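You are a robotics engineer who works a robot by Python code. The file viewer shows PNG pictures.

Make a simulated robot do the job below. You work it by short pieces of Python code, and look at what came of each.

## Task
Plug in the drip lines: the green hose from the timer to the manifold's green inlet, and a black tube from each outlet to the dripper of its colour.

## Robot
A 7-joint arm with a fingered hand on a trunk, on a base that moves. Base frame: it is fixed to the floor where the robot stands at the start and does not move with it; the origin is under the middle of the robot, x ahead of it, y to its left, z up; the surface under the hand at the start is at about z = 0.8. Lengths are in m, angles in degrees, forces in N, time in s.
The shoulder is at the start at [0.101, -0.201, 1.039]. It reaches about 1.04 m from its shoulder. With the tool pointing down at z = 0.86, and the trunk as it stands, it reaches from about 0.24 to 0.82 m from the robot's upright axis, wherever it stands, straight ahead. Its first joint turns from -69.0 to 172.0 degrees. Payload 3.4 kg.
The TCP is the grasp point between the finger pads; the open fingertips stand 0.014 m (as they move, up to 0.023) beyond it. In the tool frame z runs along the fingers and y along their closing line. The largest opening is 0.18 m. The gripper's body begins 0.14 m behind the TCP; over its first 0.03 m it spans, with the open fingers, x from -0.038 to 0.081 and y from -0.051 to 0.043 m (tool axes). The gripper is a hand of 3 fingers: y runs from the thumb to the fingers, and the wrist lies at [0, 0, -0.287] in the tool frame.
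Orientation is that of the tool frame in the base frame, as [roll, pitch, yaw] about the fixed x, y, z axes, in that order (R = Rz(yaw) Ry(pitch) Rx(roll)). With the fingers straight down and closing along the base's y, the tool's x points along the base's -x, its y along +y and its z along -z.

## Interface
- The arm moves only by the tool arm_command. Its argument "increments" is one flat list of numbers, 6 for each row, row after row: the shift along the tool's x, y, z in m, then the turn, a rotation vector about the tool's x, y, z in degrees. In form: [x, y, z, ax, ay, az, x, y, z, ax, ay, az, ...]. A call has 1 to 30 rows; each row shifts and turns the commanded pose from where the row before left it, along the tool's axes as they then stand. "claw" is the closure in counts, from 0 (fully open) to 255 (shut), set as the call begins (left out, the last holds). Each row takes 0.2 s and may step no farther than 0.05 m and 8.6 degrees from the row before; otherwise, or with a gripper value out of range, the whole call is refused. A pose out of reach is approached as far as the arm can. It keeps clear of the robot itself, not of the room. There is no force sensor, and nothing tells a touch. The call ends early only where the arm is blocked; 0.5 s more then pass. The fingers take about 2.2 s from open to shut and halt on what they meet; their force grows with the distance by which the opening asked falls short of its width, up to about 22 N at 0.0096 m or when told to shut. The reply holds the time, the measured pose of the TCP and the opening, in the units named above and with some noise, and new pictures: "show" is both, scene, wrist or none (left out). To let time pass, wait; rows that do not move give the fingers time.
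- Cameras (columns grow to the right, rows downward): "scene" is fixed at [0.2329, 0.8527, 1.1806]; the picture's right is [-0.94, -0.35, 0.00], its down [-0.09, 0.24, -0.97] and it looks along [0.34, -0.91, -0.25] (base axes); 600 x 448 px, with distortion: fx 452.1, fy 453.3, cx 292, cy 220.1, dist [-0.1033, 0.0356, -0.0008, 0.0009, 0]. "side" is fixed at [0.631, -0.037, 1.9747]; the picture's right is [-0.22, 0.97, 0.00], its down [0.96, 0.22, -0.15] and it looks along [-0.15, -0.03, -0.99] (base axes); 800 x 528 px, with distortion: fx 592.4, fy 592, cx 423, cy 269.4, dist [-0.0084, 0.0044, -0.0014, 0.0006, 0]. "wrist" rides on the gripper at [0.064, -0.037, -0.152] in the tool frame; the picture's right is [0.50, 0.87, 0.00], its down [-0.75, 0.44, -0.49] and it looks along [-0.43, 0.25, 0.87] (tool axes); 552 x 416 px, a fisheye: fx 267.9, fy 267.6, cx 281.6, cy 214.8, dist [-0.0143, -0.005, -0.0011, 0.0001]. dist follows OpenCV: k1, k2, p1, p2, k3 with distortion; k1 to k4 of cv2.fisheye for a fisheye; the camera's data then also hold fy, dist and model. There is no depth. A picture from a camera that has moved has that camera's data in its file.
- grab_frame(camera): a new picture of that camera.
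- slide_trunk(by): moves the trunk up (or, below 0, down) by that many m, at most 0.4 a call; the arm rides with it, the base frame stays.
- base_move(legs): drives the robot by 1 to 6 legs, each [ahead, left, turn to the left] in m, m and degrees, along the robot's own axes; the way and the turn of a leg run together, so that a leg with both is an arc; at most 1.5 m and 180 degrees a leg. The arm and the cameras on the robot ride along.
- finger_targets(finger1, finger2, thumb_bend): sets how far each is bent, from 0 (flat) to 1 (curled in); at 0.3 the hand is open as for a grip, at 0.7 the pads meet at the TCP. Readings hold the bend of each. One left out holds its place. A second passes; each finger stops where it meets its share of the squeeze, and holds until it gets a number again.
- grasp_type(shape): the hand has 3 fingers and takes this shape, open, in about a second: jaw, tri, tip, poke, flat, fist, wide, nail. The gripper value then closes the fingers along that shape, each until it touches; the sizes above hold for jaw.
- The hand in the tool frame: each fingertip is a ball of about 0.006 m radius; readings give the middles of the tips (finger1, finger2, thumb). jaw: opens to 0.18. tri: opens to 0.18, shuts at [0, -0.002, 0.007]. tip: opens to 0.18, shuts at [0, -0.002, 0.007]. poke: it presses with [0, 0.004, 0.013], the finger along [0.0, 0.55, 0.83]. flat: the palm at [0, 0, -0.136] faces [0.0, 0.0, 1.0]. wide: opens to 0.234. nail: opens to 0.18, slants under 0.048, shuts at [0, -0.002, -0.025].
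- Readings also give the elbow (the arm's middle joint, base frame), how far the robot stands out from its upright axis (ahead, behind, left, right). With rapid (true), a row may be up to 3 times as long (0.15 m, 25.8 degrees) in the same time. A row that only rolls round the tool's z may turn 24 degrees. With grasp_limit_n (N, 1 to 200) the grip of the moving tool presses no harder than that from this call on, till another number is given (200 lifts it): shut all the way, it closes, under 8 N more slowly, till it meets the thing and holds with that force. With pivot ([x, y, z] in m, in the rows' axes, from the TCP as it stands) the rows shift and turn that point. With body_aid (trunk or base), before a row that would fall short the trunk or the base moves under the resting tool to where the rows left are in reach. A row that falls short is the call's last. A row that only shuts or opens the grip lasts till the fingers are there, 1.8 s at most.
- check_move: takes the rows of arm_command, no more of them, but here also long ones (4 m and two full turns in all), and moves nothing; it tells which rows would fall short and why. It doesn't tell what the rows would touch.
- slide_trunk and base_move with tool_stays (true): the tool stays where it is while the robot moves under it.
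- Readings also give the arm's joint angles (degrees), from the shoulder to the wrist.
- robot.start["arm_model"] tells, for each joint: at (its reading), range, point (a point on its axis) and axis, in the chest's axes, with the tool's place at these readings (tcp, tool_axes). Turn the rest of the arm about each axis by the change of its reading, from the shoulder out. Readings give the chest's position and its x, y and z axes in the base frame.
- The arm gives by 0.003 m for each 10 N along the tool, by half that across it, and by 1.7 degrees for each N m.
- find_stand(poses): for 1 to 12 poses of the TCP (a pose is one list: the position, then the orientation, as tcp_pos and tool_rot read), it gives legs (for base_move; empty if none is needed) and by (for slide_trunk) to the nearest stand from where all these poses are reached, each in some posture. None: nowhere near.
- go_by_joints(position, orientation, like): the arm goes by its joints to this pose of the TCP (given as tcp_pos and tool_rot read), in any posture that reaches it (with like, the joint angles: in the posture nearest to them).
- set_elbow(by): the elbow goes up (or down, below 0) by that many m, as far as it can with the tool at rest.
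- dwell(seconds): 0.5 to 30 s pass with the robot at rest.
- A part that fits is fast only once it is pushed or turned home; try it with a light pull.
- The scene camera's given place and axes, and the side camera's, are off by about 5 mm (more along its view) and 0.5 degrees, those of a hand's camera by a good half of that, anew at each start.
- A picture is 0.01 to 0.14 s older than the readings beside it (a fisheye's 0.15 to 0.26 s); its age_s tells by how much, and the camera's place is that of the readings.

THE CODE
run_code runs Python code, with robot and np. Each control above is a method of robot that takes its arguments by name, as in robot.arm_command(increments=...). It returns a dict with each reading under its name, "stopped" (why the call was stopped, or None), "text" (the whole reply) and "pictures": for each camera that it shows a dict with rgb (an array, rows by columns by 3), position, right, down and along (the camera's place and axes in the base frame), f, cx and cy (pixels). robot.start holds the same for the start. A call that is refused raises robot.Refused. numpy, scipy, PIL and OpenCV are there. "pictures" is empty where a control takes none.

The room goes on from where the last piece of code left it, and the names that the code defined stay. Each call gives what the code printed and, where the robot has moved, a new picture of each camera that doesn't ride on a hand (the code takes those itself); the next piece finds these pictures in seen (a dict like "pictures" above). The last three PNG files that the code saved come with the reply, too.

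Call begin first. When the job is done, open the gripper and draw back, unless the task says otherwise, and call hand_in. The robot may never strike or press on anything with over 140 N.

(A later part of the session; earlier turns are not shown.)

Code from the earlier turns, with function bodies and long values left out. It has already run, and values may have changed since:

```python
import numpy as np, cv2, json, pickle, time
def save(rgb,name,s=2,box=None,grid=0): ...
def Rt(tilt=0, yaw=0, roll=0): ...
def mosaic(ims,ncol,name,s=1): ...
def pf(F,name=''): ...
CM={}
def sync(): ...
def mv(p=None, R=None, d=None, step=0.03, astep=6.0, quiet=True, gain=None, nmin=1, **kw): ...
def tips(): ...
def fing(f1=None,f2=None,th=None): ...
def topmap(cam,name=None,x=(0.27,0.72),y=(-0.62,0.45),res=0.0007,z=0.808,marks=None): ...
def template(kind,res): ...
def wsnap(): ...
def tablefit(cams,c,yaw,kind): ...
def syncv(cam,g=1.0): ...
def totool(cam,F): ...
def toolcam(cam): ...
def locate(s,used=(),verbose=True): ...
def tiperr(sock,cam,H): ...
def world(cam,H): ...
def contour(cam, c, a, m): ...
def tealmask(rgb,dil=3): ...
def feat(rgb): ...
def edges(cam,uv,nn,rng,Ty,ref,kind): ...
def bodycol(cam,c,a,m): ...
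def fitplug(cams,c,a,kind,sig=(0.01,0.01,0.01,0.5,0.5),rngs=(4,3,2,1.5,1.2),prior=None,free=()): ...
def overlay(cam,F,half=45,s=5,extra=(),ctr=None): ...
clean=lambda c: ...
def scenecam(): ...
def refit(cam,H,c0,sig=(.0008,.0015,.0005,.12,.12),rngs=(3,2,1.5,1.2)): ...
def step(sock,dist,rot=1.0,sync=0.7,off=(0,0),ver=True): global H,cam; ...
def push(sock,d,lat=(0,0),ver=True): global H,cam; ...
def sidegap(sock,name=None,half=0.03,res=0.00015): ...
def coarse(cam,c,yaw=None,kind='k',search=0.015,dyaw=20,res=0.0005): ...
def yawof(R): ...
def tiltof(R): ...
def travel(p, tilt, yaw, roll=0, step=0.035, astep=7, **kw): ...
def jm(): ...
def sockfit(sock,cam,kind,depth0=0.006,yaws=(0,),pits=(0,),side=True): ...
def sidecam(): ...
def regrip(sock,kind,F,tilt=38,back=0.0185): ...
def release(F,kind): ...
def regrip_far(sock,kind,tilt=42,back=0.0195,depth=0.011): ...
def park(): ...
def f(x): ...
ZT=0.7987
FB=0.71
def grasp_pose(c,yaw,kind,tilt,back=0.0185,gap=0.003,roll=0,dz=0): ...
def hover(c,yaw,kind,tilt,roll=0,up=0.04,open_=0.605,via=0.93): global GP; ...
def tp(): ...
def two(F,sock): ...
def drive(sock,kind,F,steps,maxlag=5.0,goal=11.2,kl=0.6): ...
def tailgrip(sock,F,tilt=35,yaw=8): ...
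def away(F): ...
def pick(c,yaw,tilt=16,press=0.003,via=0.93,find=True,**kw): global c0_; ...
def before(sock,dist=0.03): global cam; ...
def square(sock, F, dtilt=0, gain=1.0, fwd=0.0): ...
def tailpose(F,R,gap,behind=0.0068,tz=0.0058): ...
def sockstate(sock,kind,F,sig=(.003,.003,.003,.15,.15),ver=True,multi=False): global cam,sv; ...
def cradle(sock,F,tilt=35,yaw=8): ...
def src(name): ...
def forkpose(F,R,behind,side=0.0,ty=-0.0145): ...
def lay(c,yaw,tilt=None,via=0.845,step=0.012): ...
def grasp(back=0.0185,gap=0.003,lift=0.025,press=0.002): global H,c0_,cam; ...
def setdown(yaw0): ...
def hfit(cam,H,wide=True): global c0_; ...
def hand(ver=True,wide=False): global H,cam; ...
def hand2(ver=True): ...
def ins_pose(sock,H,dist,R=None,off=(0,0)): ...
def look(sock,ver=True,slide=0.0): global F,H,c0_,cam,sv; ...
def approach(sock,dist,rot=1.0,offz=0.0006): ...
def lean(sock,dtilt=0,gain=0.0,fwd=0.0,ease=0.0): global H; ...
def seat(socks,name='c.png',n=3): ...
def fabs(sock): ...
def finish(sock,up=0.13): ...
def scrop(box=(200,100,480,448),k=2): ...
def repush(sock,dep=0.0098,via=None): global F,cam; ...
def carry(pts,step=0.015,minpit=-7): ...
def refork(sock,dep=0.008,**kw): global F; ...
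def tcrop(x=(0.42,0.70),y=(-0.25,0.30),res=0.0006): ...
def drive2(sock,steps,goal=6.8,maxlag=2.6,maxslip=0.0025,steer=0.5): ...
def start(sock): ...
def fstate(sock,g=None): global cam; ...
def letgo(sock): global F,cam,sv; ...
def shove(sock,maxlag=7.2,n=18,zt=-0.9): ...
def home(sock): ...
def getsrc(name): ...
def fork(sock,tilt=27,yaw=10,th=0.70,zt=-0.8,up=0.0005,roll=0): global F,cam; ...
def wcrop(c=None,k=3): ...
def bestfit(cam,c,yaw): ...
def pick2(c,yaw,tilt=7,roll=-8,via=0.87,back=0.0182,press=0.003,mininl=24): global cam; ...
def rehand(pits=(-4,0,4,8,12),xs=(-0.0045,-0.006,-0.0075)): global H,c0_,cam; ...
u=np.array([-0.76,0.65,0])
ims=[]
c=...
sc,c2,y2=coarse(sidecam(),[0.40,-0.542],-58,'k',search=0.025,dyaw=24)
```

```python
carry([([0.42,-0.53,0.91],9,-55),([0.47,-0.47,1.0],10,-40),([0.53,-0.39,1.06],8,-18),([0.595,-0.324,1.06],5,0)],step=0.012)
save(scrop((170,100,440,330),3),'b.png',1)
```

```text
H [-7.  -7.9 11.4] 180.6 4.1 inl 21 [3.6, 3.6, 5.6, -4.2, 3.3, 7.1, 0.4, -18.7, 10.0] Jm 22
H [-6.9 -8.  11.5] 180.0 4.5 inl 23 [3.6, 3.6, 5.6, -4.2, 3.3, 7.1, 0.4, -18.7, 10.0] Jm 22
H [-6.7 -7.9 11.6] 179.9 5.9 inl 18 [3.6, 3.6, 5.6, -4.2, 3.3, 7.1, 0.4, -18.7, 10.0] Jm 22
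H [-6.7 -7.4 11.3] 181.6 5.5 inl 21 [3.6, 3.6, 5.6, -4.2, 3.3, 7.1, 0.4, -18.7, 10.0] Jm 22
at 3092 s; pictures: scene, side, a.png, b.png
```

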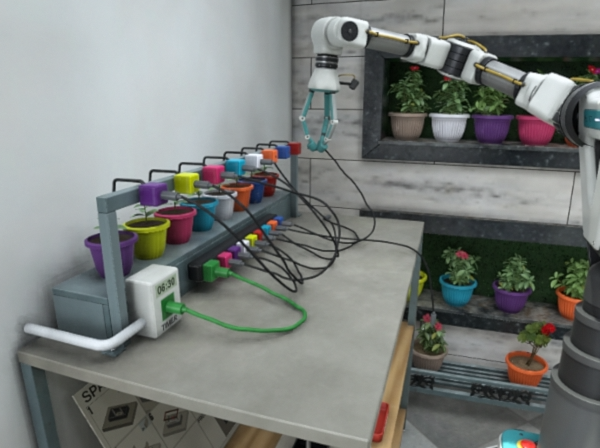

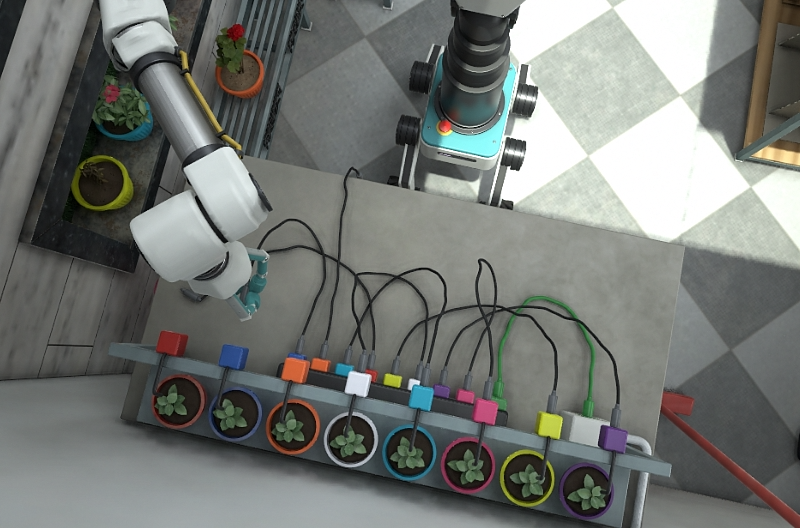

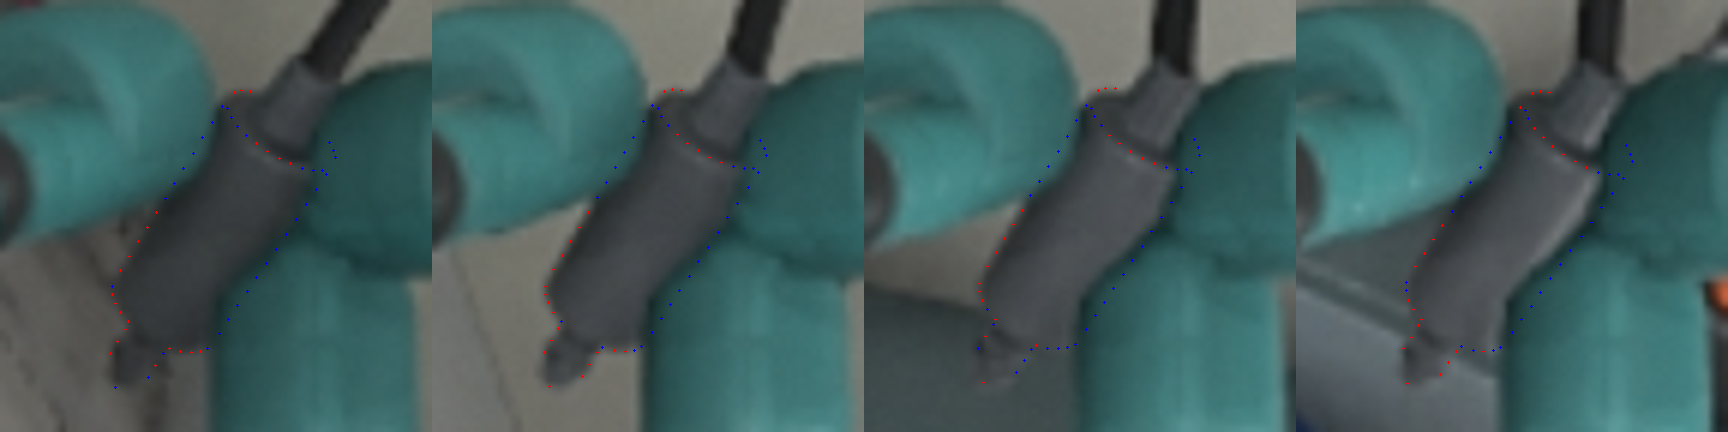

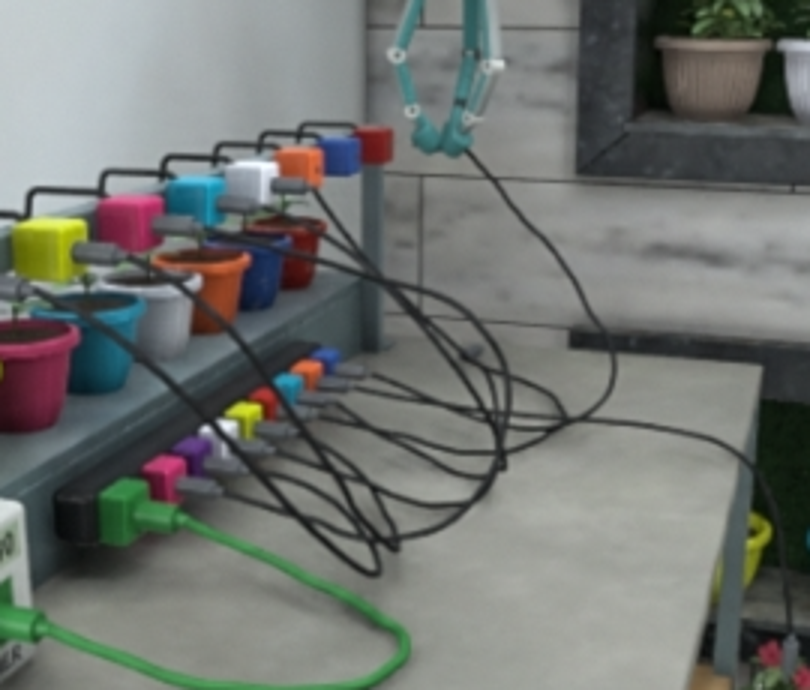

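```python
MINT=3; sock='d_blue'
before(sock); start(sock)
```

```text
H [-6.7 -7.6 11.5] 180.6 5.4 inl 18 [3.6, 3.6, 5.6, -4.2, 3.3, 7.1, 0.4, -18.7, 10.0] Jm 22
H [-6.8 -7.5 11.1] 181.7 5.0 inl 22 [3.6, 3.6, 5.6, -4.2, 3.3, 7.1, 0.4, -18.7, 10.0] Jm 23
before (array([-29.3162,  -0.8658,  -0.2761]), array([-1.0953,  0.2482])) 3
H [-6.6 -7.9 11.4] 180.2 6.0 inl 19 tip [-12.    0.5   0.3] ang [ 1.3 -1. ] lag [0.1 0.4 0.5] n 2 tilt 5
H [-7.  -8.  11.1] 179.7 3.3 inl 19 tip [-4.4  0.4  2.1] ang [1.3 2.2] lag [ 0.2  0.1 -0. ] n 2 tilt 5
H [-6.9 -7.9 11. ] 180.3 3.7 inl 17 tip [-3.3 -0.1  0.5] ang [0.8 1.8] lag [-0.2 -0.   0. ] n 2 tilt 6
corr [1.3 0.2 0.1]
H [-6.3 -7.4 10.6] 181.7 5.8 inl 19 tip [-0.2  0.2  0.3] ang [-0.6 -0.3] lag [-0.6  0.3  0.3] n 2 tilt 6
H [-6.4 -8.1 10.9] 180.5 3.4 inl 21 tip [ 2.4 -0.5  1.4] ang [0.5 2.1] lag [-0.1 -0.1  0.7] n 2 tilt 6
H [-6.3 -8.1 11.1] 180.5 2.3 inl 23 tip [ 3.4 -0.6  1.4] ang [0.5 3.1] lag [-1.  -0.3  0.2] n 2 tilt 6
H [-6.2 -8.  11.2] 180.7 1.8 inl 20 tip [ 5.4 -0.6  1.3] ang [0.3 3.6] lag [-0.9 -0.2 -0.2] n 2 tilt 6
H [-6.  -7.8 11.3] 182.3 2.4 inl 18 tip [ 5.9 -1.4  1.5] ang [-1.5  2.9] lag [-1.7 -0.3  0.2] n 2 tilt 6
H [-5.1 -7.9 11.6] 180.0 3.5 inl 19 tip [ 6.5 -0.7  1. ] ang [0.8 1.7] lag [-1.6 -0.3  0.6] n 2 tilt 6
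H [-4.  -7.8 11.9] 181.8 1.4 inl 21 tip [ 7.  -1.2  1.1] ang [-1.   3.7] lag [-1.6 -0.  -0. ] n 2 tilt 6
at 3140 s; pictures: scene, side, a.png
```

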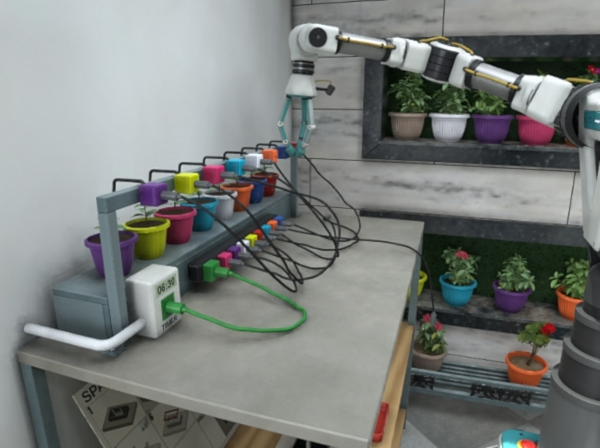

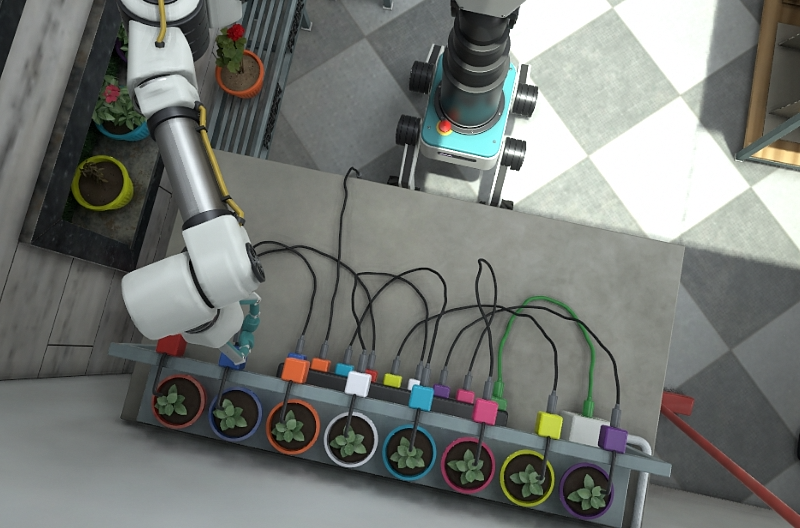

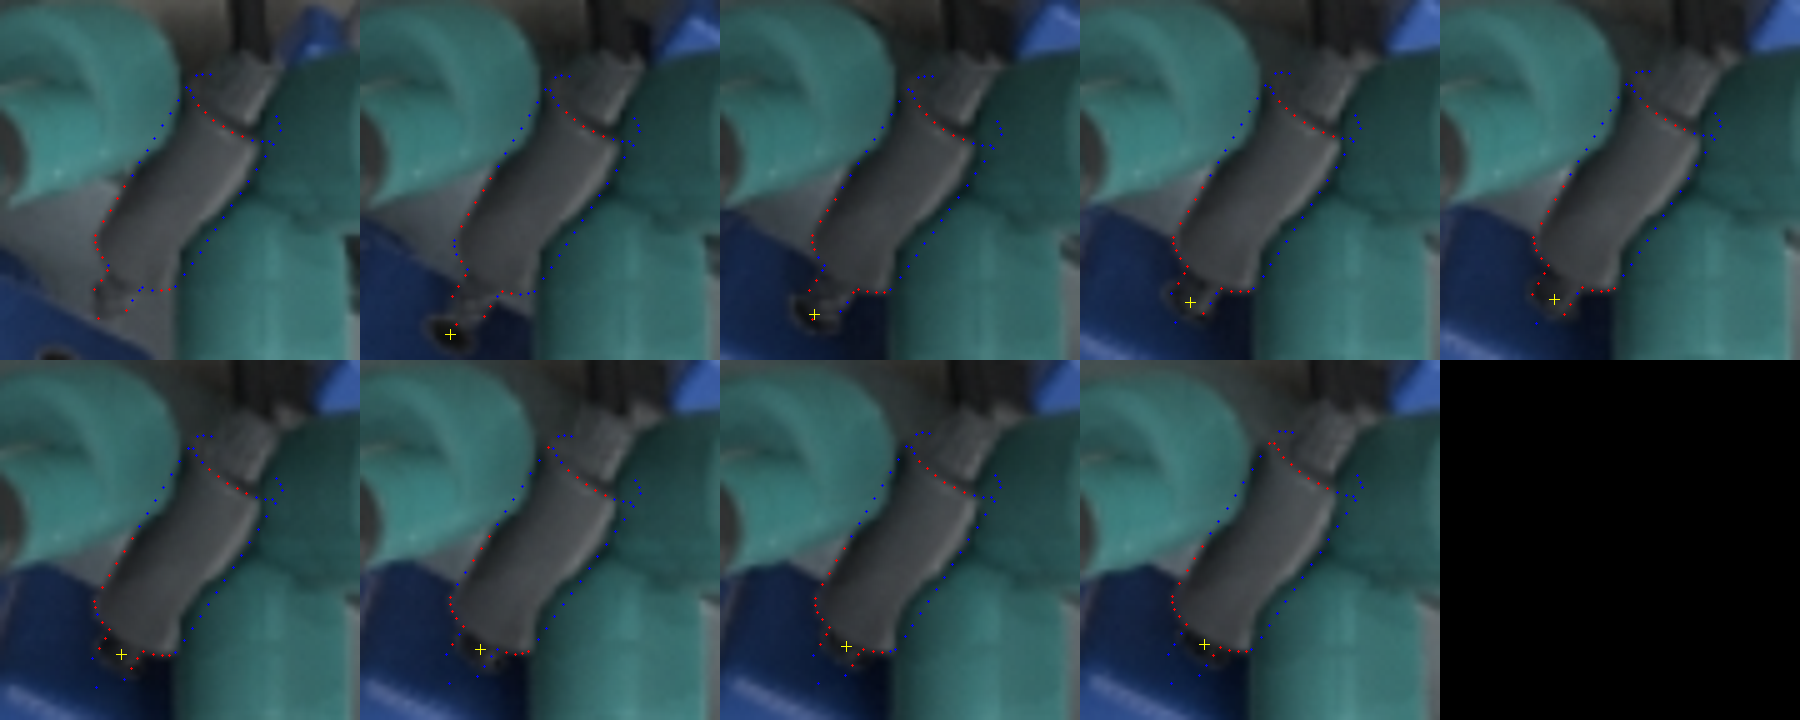

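```python
home(sock)
```

```text
tip [ 7.2  1.4 -0. ] ang [3.8 3.1] inl 36 lag [-0.1  0.9  0.4] n 2 fing [[-37, 20, -6], [-23, 16, 2], [-22, -12, -1]]
fork middle [-41.2   0.3  -3.7] half 6.4 lag [ 0.4 -0.4 -0.7]
fork middle [-40.9   0.5  -1.4] half 5.6 lag [-0.1 -0.8 -0.2]
fork [-40.5   0.6  -1. ] half 5.6 front -40.4 thumb -40.6 lag [-0.7 -0.3 -0.2] n 2
fork [-40.    1.   -0.7] half 5.6 front -39.9 thumb -40.1 lag [-2.1  0.2  0.1] n 2
fork [-39.   -0.8  -2.1] half 5.8 front -40.5 thumb -37.5 lag [-1.9 -0.1 -0.7] n 2
fork [-38.1   0.1  -1.4] half 5.2 front -38.9 thumb -37.2 lag [-3.2 -0.9 -1.2] n 2
fork [-38.2   0.3  -1.7] half 5.2 front -38.5 thumb -37.8 lag [-4.8 -0.6 -1.6] n 2
fork [-36.9   0.2  -3.1] half 5.8 front -38.8 thumb -34.9 lag [-5.9 -0.2 -2. ] n 2
fork [-33.1   0.7  -2.7] half 6.0 front -34.5 thumb -31.7 lag [-4.2  0.3 -1.9] n 2
fork [-32.6  -0.6  -2.7] half 5.3 front -34.4 thumb -30.9 lag [-5.3  0.  -1.8] n 2
at 3182 s; pictures: scene, side, c.png, b.png, a.png
```

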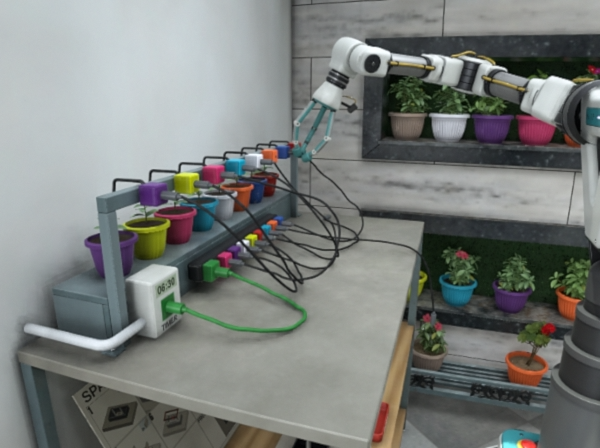

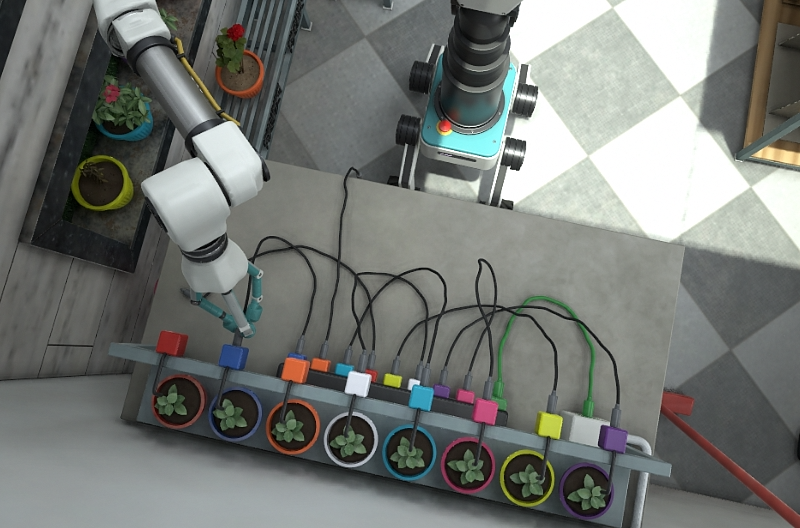

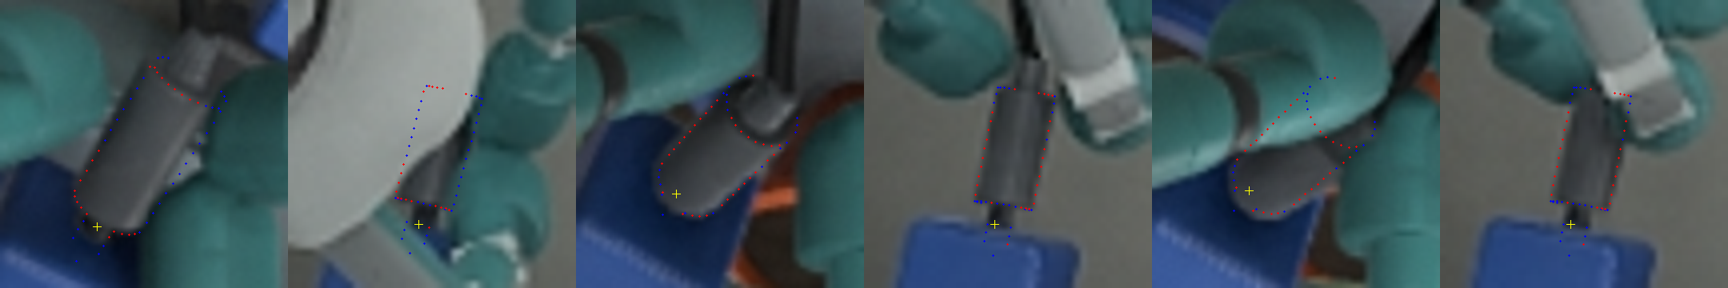

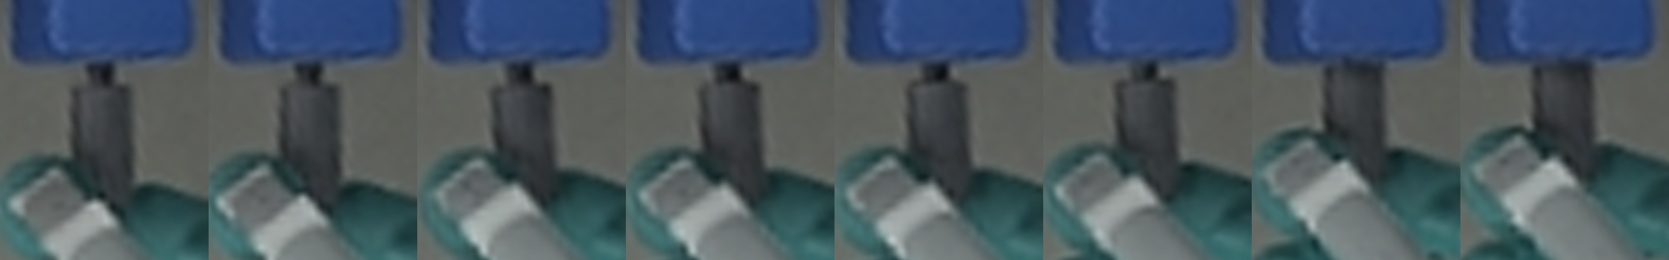

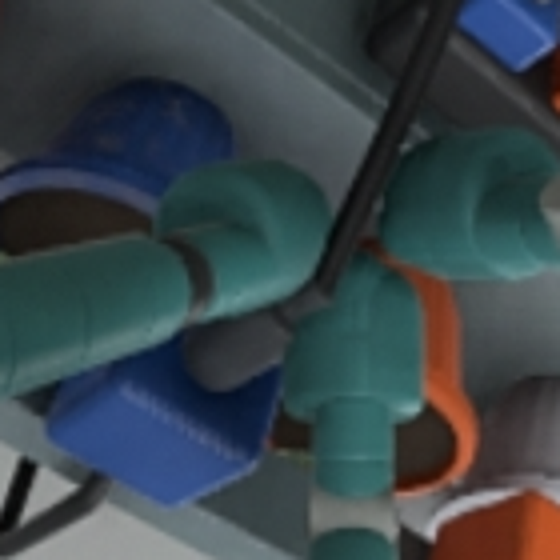

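```python
finish(sock)
travel([0.50,-0.42,1.12],12,0); travel([0.38,-0.55,1.08],7,-40)
seat(['d_blue','m_blue','m_orange','m_red'],'c.png',3); topmap(sidecam(),'b.png',y=(-0.68,0.1),res=0.0005)
```

```text
d_blue tail end 34.9 (contrast 45)
d_blue tail end 35.1 (contrast 44)
m_blue tail end 36.1 (contrast 50)
m_orange tail end 35.5 (contrast 52)
m_red tail end 36.1 (contrast 56)
at 3200 s; pictures: scene, side, c.png, b.png
```

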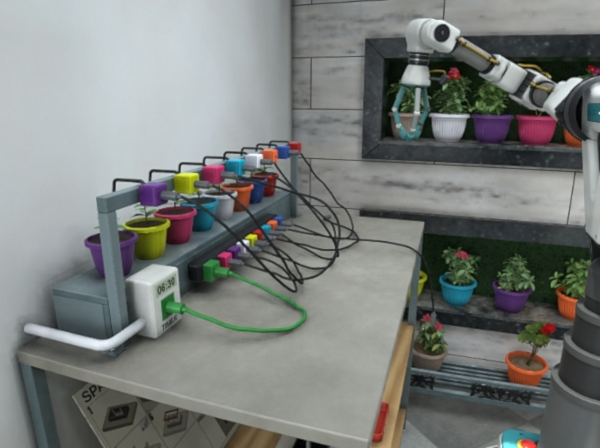

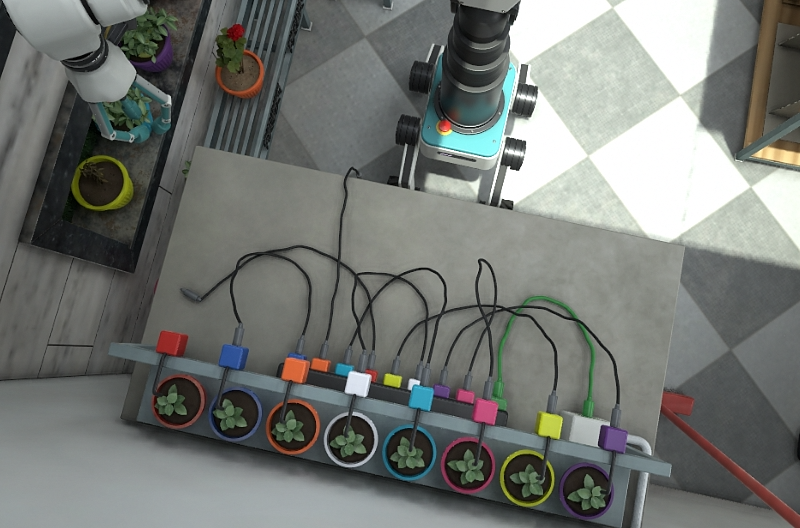

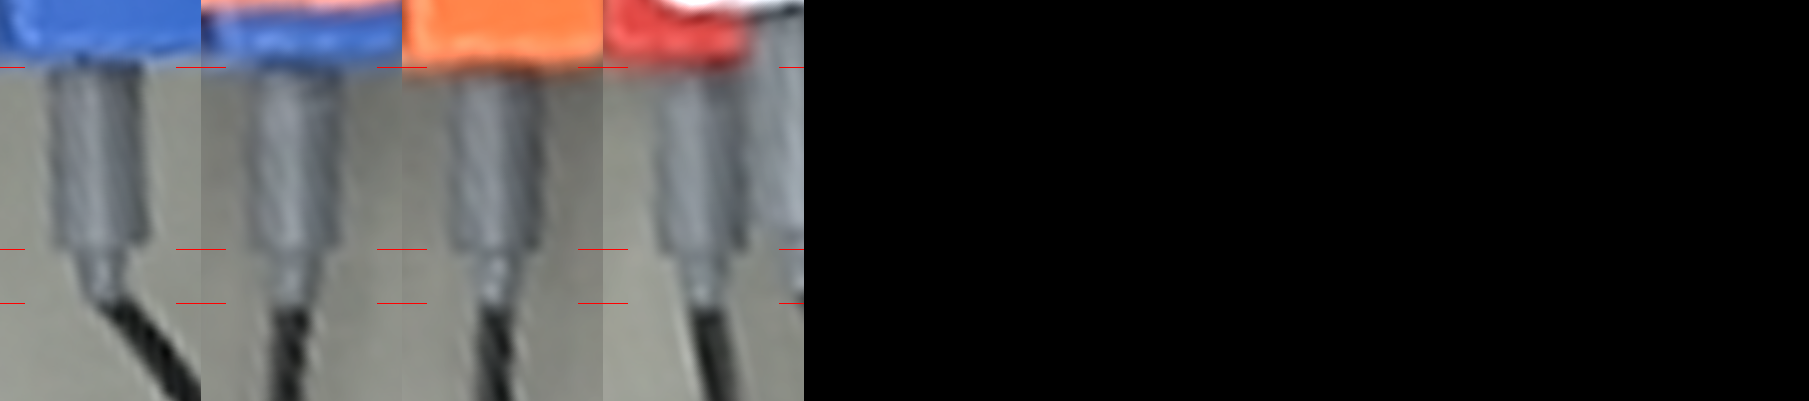

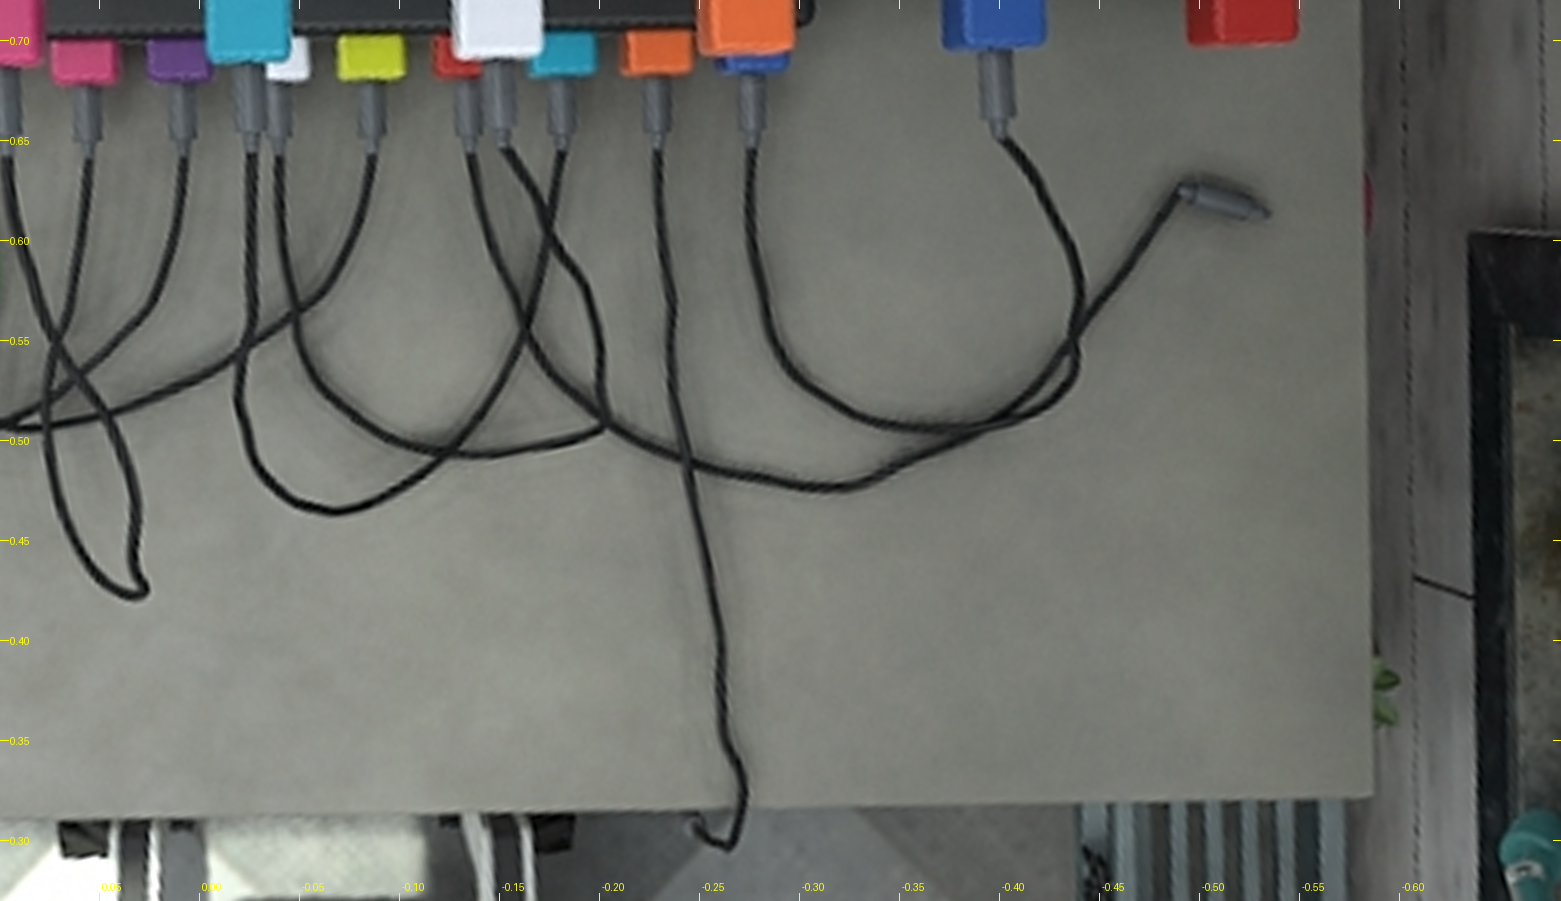

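```python
sc,c2,y2=coarse(sidecam(),[0.62,-0.511],-108,'k',search=0.01,dyaw=14); print(sc,c2,y2)
travel([0.55,-0.56,1.0],7,y2)
cam,F0=hover(c2[:2],y2,'k',7,roll=3,via=0.92)
F_=max([bestfit(cam,F0['c'],F0['yaw']),bestfit(cam,c2,y2)],key=lambda f:f['inl']); pf(F_,'best')
mosaic([overlay(cam,F_,36,6)],1,'a.png',1.2); save(cam['rgb'],'b.png',1.4)
```

```text
0.07702445983886719 [ 0.618  -0.5115  0.8055] -106.0
hover c [ 0.6191 -0.5121  0.8055] yaw -106.0 pit 0.3 sd [0.09 0.15 0.2 ] [0.5 0.5] inl 27
score 0.063 shift [ 1.1 -0.6 -0. ] J (array([ 100.8,   43.6, -107.1,   68. ,   91.1,  -81.4,   40.1]), np.float64(33.599999999999994)) elbow [0.2568, -0.5142, 1.1962]
best c [ 0.6192 -0.5121  0.8055] yaw -105.6 pit 0.3 sd [0.08 0.15 0.2 ] [0.4 0.5] inl 30
at 3213 s; pictures: scene, side, a.png, b.png
```

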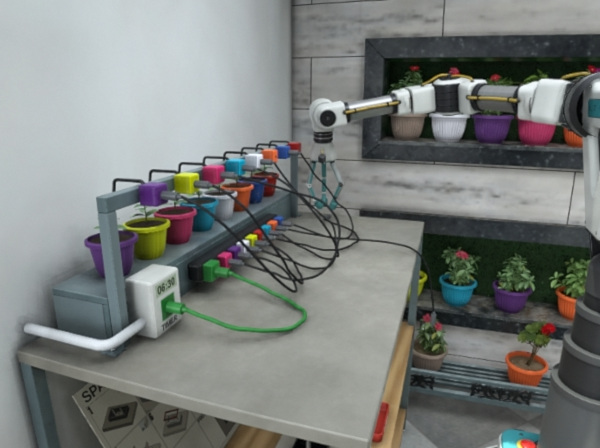

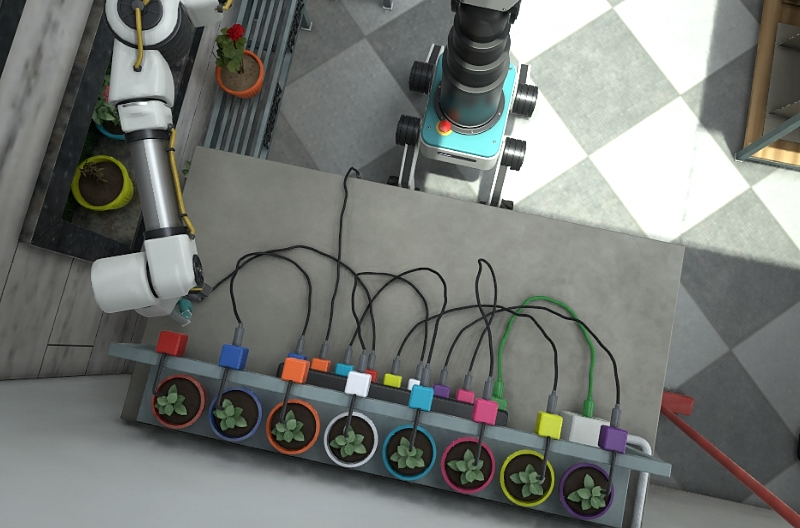

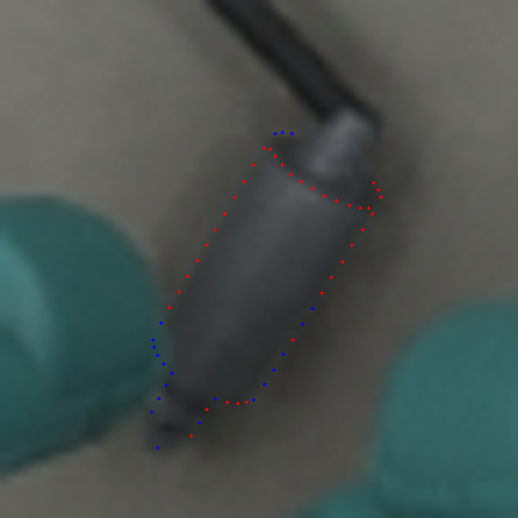

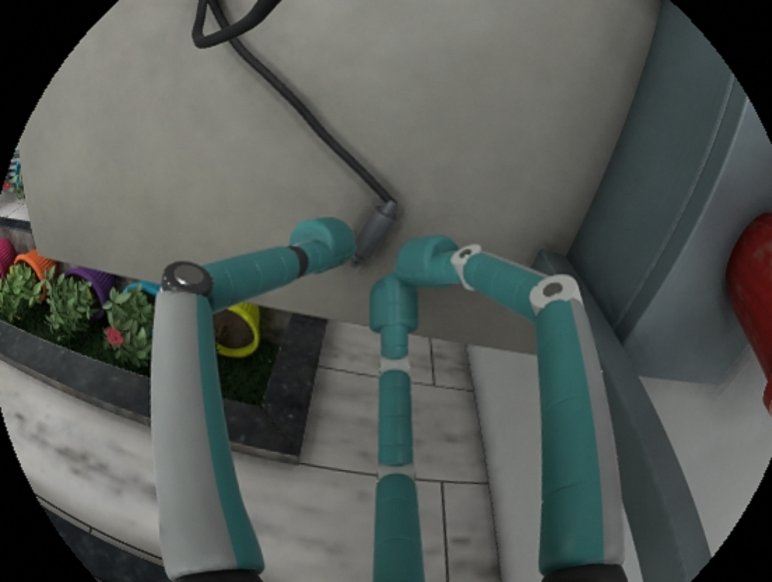

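```python
c=F_['c'].copy(); yw=F_['yaw']
p,R=grasp_pose(c,yw,'k',7,roll=1,dz=0.0025)
mv(p+[0,0,0.015],R,step=0.01,gain=0); mv(p,R,step=0.004,gain=0); fing(th=0.632); ims=[wcrop(k=2)]; print(tp())
for cc,y_ in (([0.60,-0.518],-98),([0.575,-0.522],-84),([0.55,-0.522],-70)):
    p,R=grasp_pose(np.r_[cc,c[2]],y_,'k',7,roll=1,dz=0.0025,gap=0.001); mv(p,R,step=0.003,astep=2.5,gain=0); w=wsnap(); ims.append(wcrop(w,k=2)); print(((w['tp2']-CM['p'])*1000).round(1))
fing(th=0.605); mv(d=CM['R']@[0,0.003,0],nmin=2,gain=0); mv(d=[0,0,0.04],step=0.01,gain=0)
cam=clean(wsnap()); sc,c2,y2=coarse(cam,[0.55,-0.522],-70,'k',search=0.02,dyaw=30); print(sc,c2,y2)
mosaic(ims,4,'a.png'); save(cam['rgb'],'b.png',1.4)
```

```text
[6.2, 3.9, 6.9, -5.0, 0.5, 5.4, 0.1, -22.5, 7.1]
[-0.1  0.3  1.4]
[-0.4  0.8 -0.2]
[-0.1  0.5  0.8]
0.09605709463357925 [ 0.5495 -0.524   0.8055] -64.0
at 3237 s; pictures: scene, side, a.png, b.png
```

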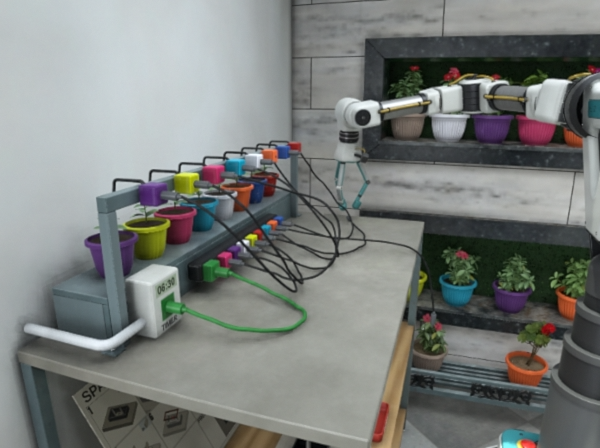

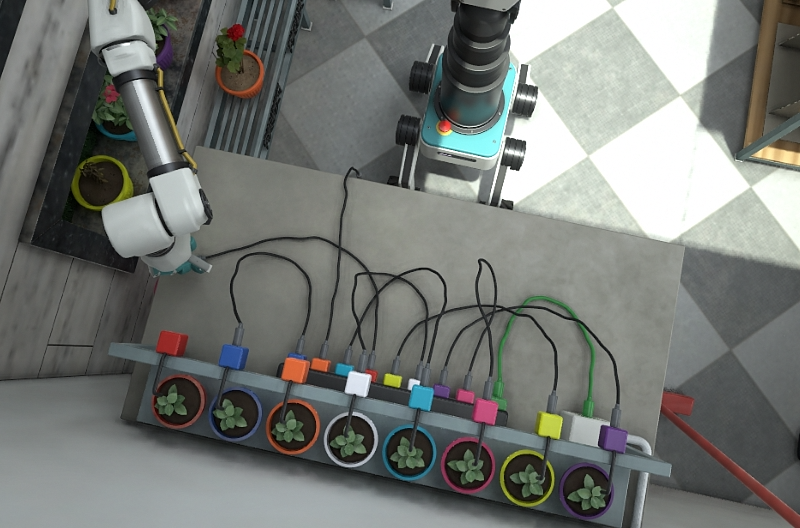

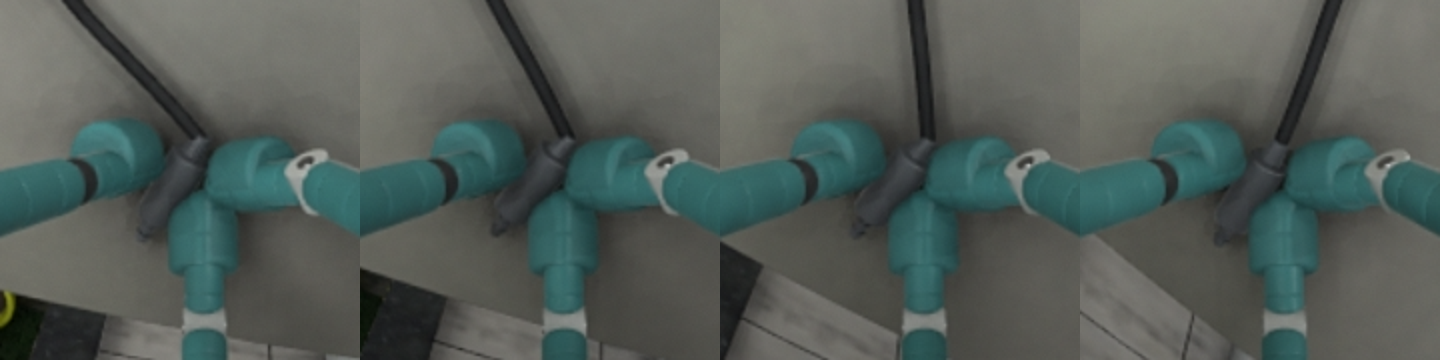

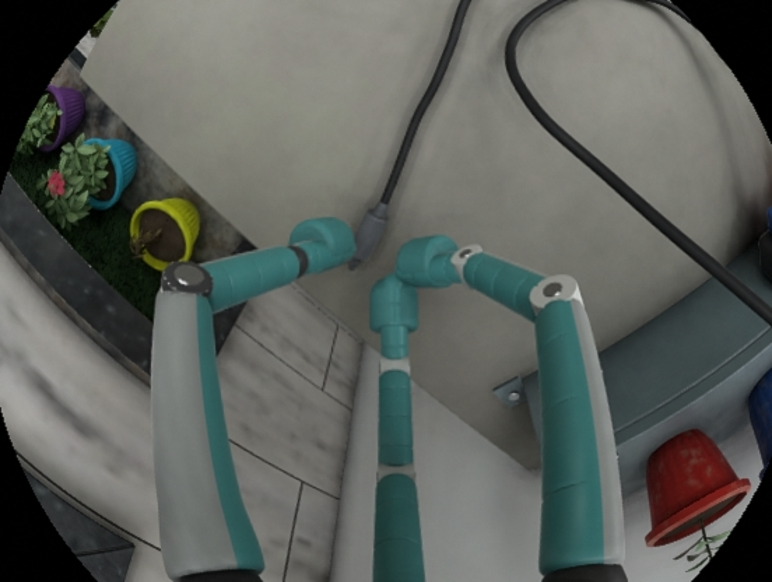

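```python
pick2(c2[:2],y2)
```

```text
hover c [ 0.5499 -0.5256  0.8056] yaw -65.4 pit 0.6 sd [0.09 0.13 0.2 ] [0.3 0.5] inl 39
score 0.101 shift [ 0.4 -1.6  0.1] J (array([ 102.9,   50.9, -108.6,   82.8,   90.2,  -87.2,    5. ]), np.float64(27.799999999999997)) elbow [0.2251, -0.55, 1.2048]
best c [ 0.5499 -0.5256  0.8056] yaw -65.4 pit 0.6 sd [0.09 0.13 0.2 ] [0.3 0.5] inl 40
down lag [-1.4 -0.5 -0.2]
in tool [ -4.3 -10.7  12.9] [-0.993 -0.004  0.116] inl 17 tips [6.2, 3.9, 6.9, -5.0, 0.5, 5.4, 0.0, -28.2, 6.9]
press lag [-1.   0.3  0. ] [4.1, 2.2, 6.0, -5.7, 0.8, 6.0, 0.0, -28.2, 6.9]
closed lag [0.1 0.1 1.5] [5.7, 3.0, 5.9, -3.5, 3.0, 5.7, 0.1, -19.1, 9.7]
closed c [-0.0052 -0.01    0.011 ] yaw -181.2 pit 3.2 sd [0.47 0.21 0.9 ] [0.5 1. ] inl 13
lag [0.1 0.1 1.5] tips [5.7, 3.0, 5.9, -3.5, 3.0, 5.7, 0.1, -19.1, 9.7]
H [-4.1 -6.3 11.3] 168.7 -3.3 inl 18 [8.5, 3.1, 7.5, -0.7, 3.4, 4.7, 0.1, -19.1, 9.7] Jm 29
at 3265 s; pictures: scene, side, a.png
```

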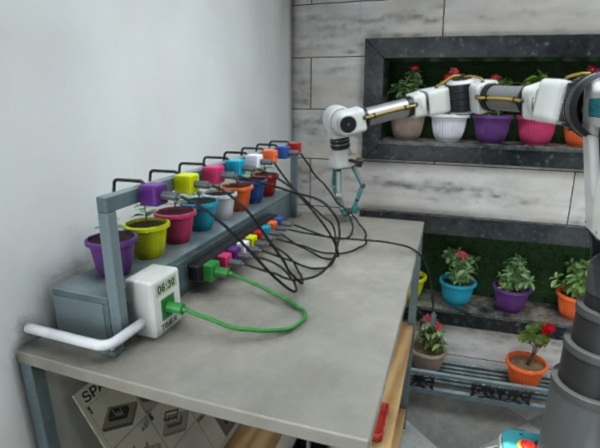

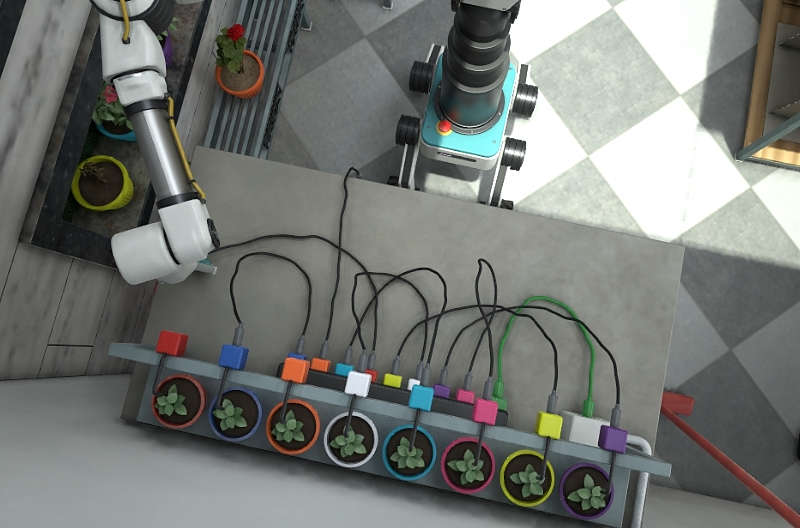

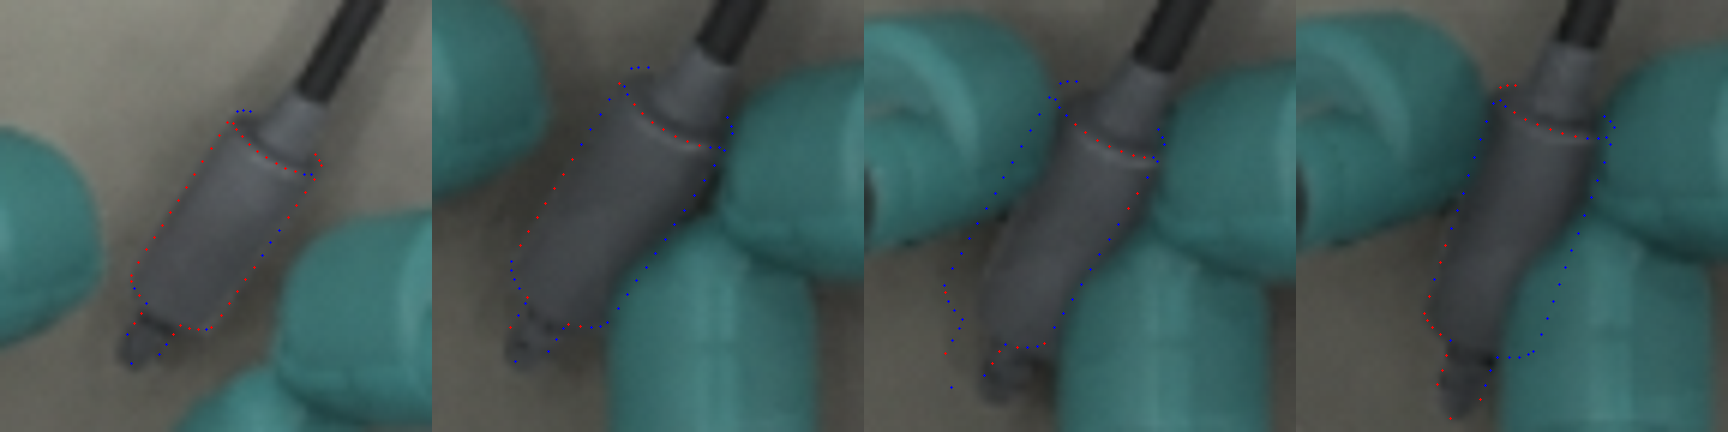

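```python
mv(R=Rt(2,-66),astep=3,gain=0); hand()
res_=setdown(-72); print(res_)
pick2(res_[0],res_[1],back=0.0186)
```

```text
H [-4.4 -7.  11.5] 167.5 -4.1 inl 17 [8.5, 3.1, 7.5, -0.7, 3.4, 4.7, 0.1, -19.1, 9.7] Jm 36
lies 0.10301010310649872 [ 0.5489 -0.5265  0.8055] -56.0
(array([ 0.5489, -0.5265]), -56.0)
hover c [ 0.5475 -0.5256  0.8056] yaw -57.6 pit 0.7 sd [0.09 0.12 0.2 ] [0.3 0.5] inl 43
score 0.099 shift [-1.4  0.9  0.1] J (array([ 103.6,   53.2, -108.7,   86.7,   88.3,  -86. ,   -1.3]), np.float64(29.0)) elbow [0.2124, -0.5605, 1.2019]
best c [ 0.5475 -0.5256  0.8056] yaw -57.6 pit 0.7 sd [0.09 0.12 0.2 ] [0.3 0.5] inl 44
down lag [0.9 0.6 0.2]
in tool [ -5.6 -12.1  13.4] [-0.994 -0.01   0.111] inl 21 tips [5.4, 2.3, 6.1, -6.3, 0.8, 6.2, 0.0, -30.0, 7.5]
press lag [ 0.4 -0.3  1.2] [4.0, 1.8, 5.8, -5.9, 1.6, 6.4, -0.3, -29.0, 8.0]
closed lag [1.4 1.3 1.8] [6.4, 0.6, 6.6, -1.7, 2.6, 6.0, -0.1, -19.3, 8.6]
closed c [-0.0057 -0.0092  0.0117] yaw -178.9 pit 7.1 sd [0.45 0.19 0.92] [0.5 1.1] inl 9
lag [1.4 1.3 1.8] tips [6.4, 0.6, 6.6, -1.7, 2.6, 6.0, -0.1, -19.3, 8.6]
H [-5.2 -6.9 12. ] 173.1 -2.1 inl 18 [7.6, 3.4, 6.9, -2.1, 2.6, 4.8, -0.1, -18.6, 9.6] Jm 30
at 3307 s; pictures: scene, side, a.png
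```

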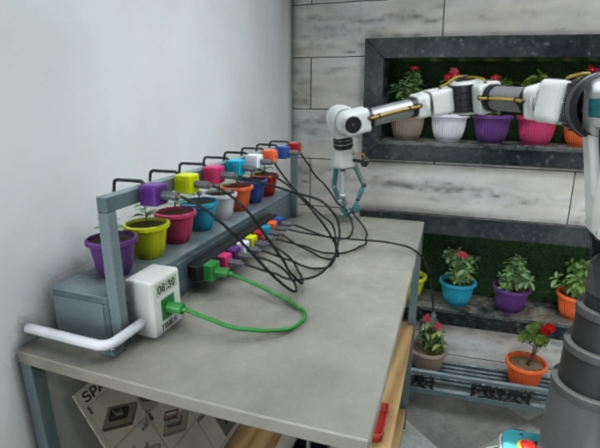

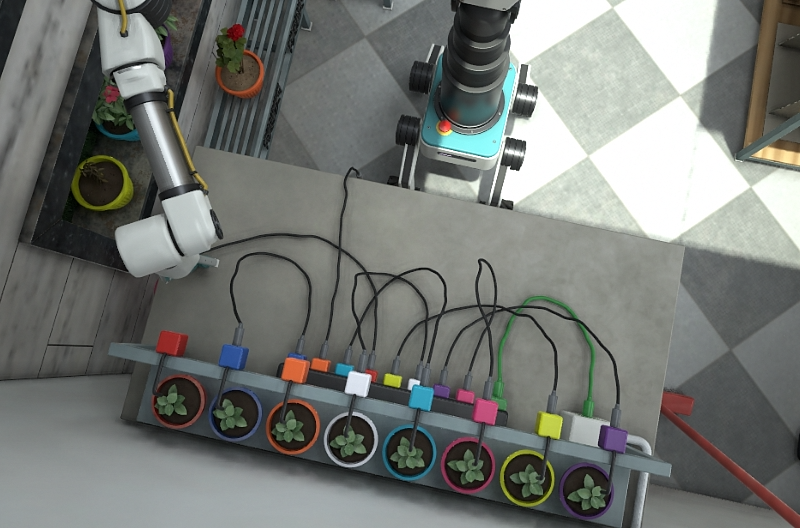

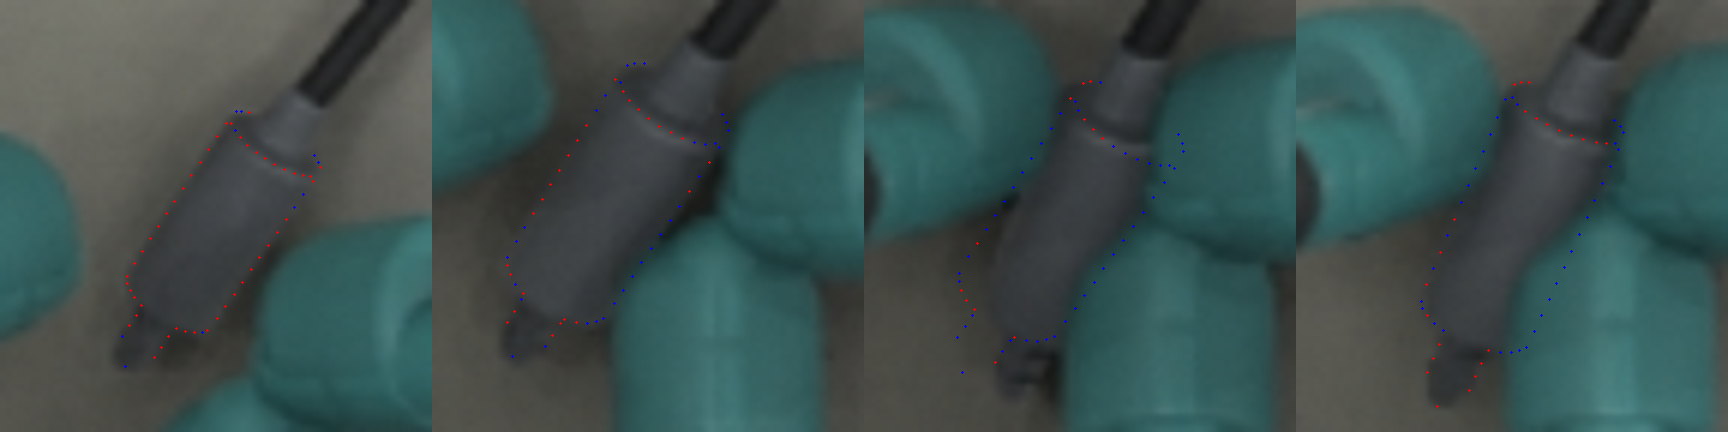

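```python
mv(R=Rt(3,-62),astep=3,gain=0); hand()
res_=setdown(-60); print(res_)
pick2(res_[0],res_[1],back=0.0175,tilt=8)
```

```text
H [-5.4 -7.3 12.2] 172.1 -3.0 inl 18 [7.6, 3.4, 6.9, -1.3, 1.6, 6.7, -0.1, -18.6, 9.6] Jm 36
lies 0.09836422652006149 [ 0.5467 -0.5243  0.8055] -56.0
(array([ 0.5467, -0.5243]), -56.0)
hover c [ 0.5459 -0.5256  0.8056] yaw -57.2 pit 1.0 sd [0.1  0.12 0.2 ] [0.4 0.5] inl 39
score 0.102 shift [-0.8 -1.3  0.1] J (array([ 104.2,   53.3, -108.7,   88.3,   87. ,  -86.9,    0. ]), np.float64(28.099999999999994)) elbow [0.2139, -0.5628, 1.1986]
best c [ 0.5459 -0.5256  0.8056] yaw -57.3 pit 0.9 sd [0.1  0.12 0.2 ] [0.4 0.5] inl 41
down lag [ 0.1  0.3 -0.3]
in tool [ -3.5 -11.8  13. ] [-0.992  0.009  0.125] inl 21 tips [5.3, 2.7, 6.3, -4.8, 1.7, 6.1, 0.0, -29.1, 7.2]
press lag [-0.8 -0.1  1.4] [3.8, 1.6, 6.3, -5.9, 0.2, 6.4, 0.0, -29.1, 7.2]
closed lag [-0.2 -0.5  2.4] [7.0, 2.3, 6.1, -3.5, 2.0, 5.7, -0.3, -19.5, 10.9]
closed c [-0.0034 -0.0096  0.0117] yaw 180.5 pit 2.9 sd [0.45 0.2  0.9 ] [0.5 1. ] inl 11
lag [-0.2 -0.5  2.4] tips [7.0, 2.3, 6.1, -3.5, 2.0, 5.7, -0.3, -19.5, 10.9]
H [-4.2 -8.8 11.5] 181.9 3.5 inl 21 [3.1, 2.1, 5.6, -6.1, 1.0, 5.7, 0.3, -20.0, 10.3] Jm 30
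at 3341 s; pictures: scene, side, a.png
```

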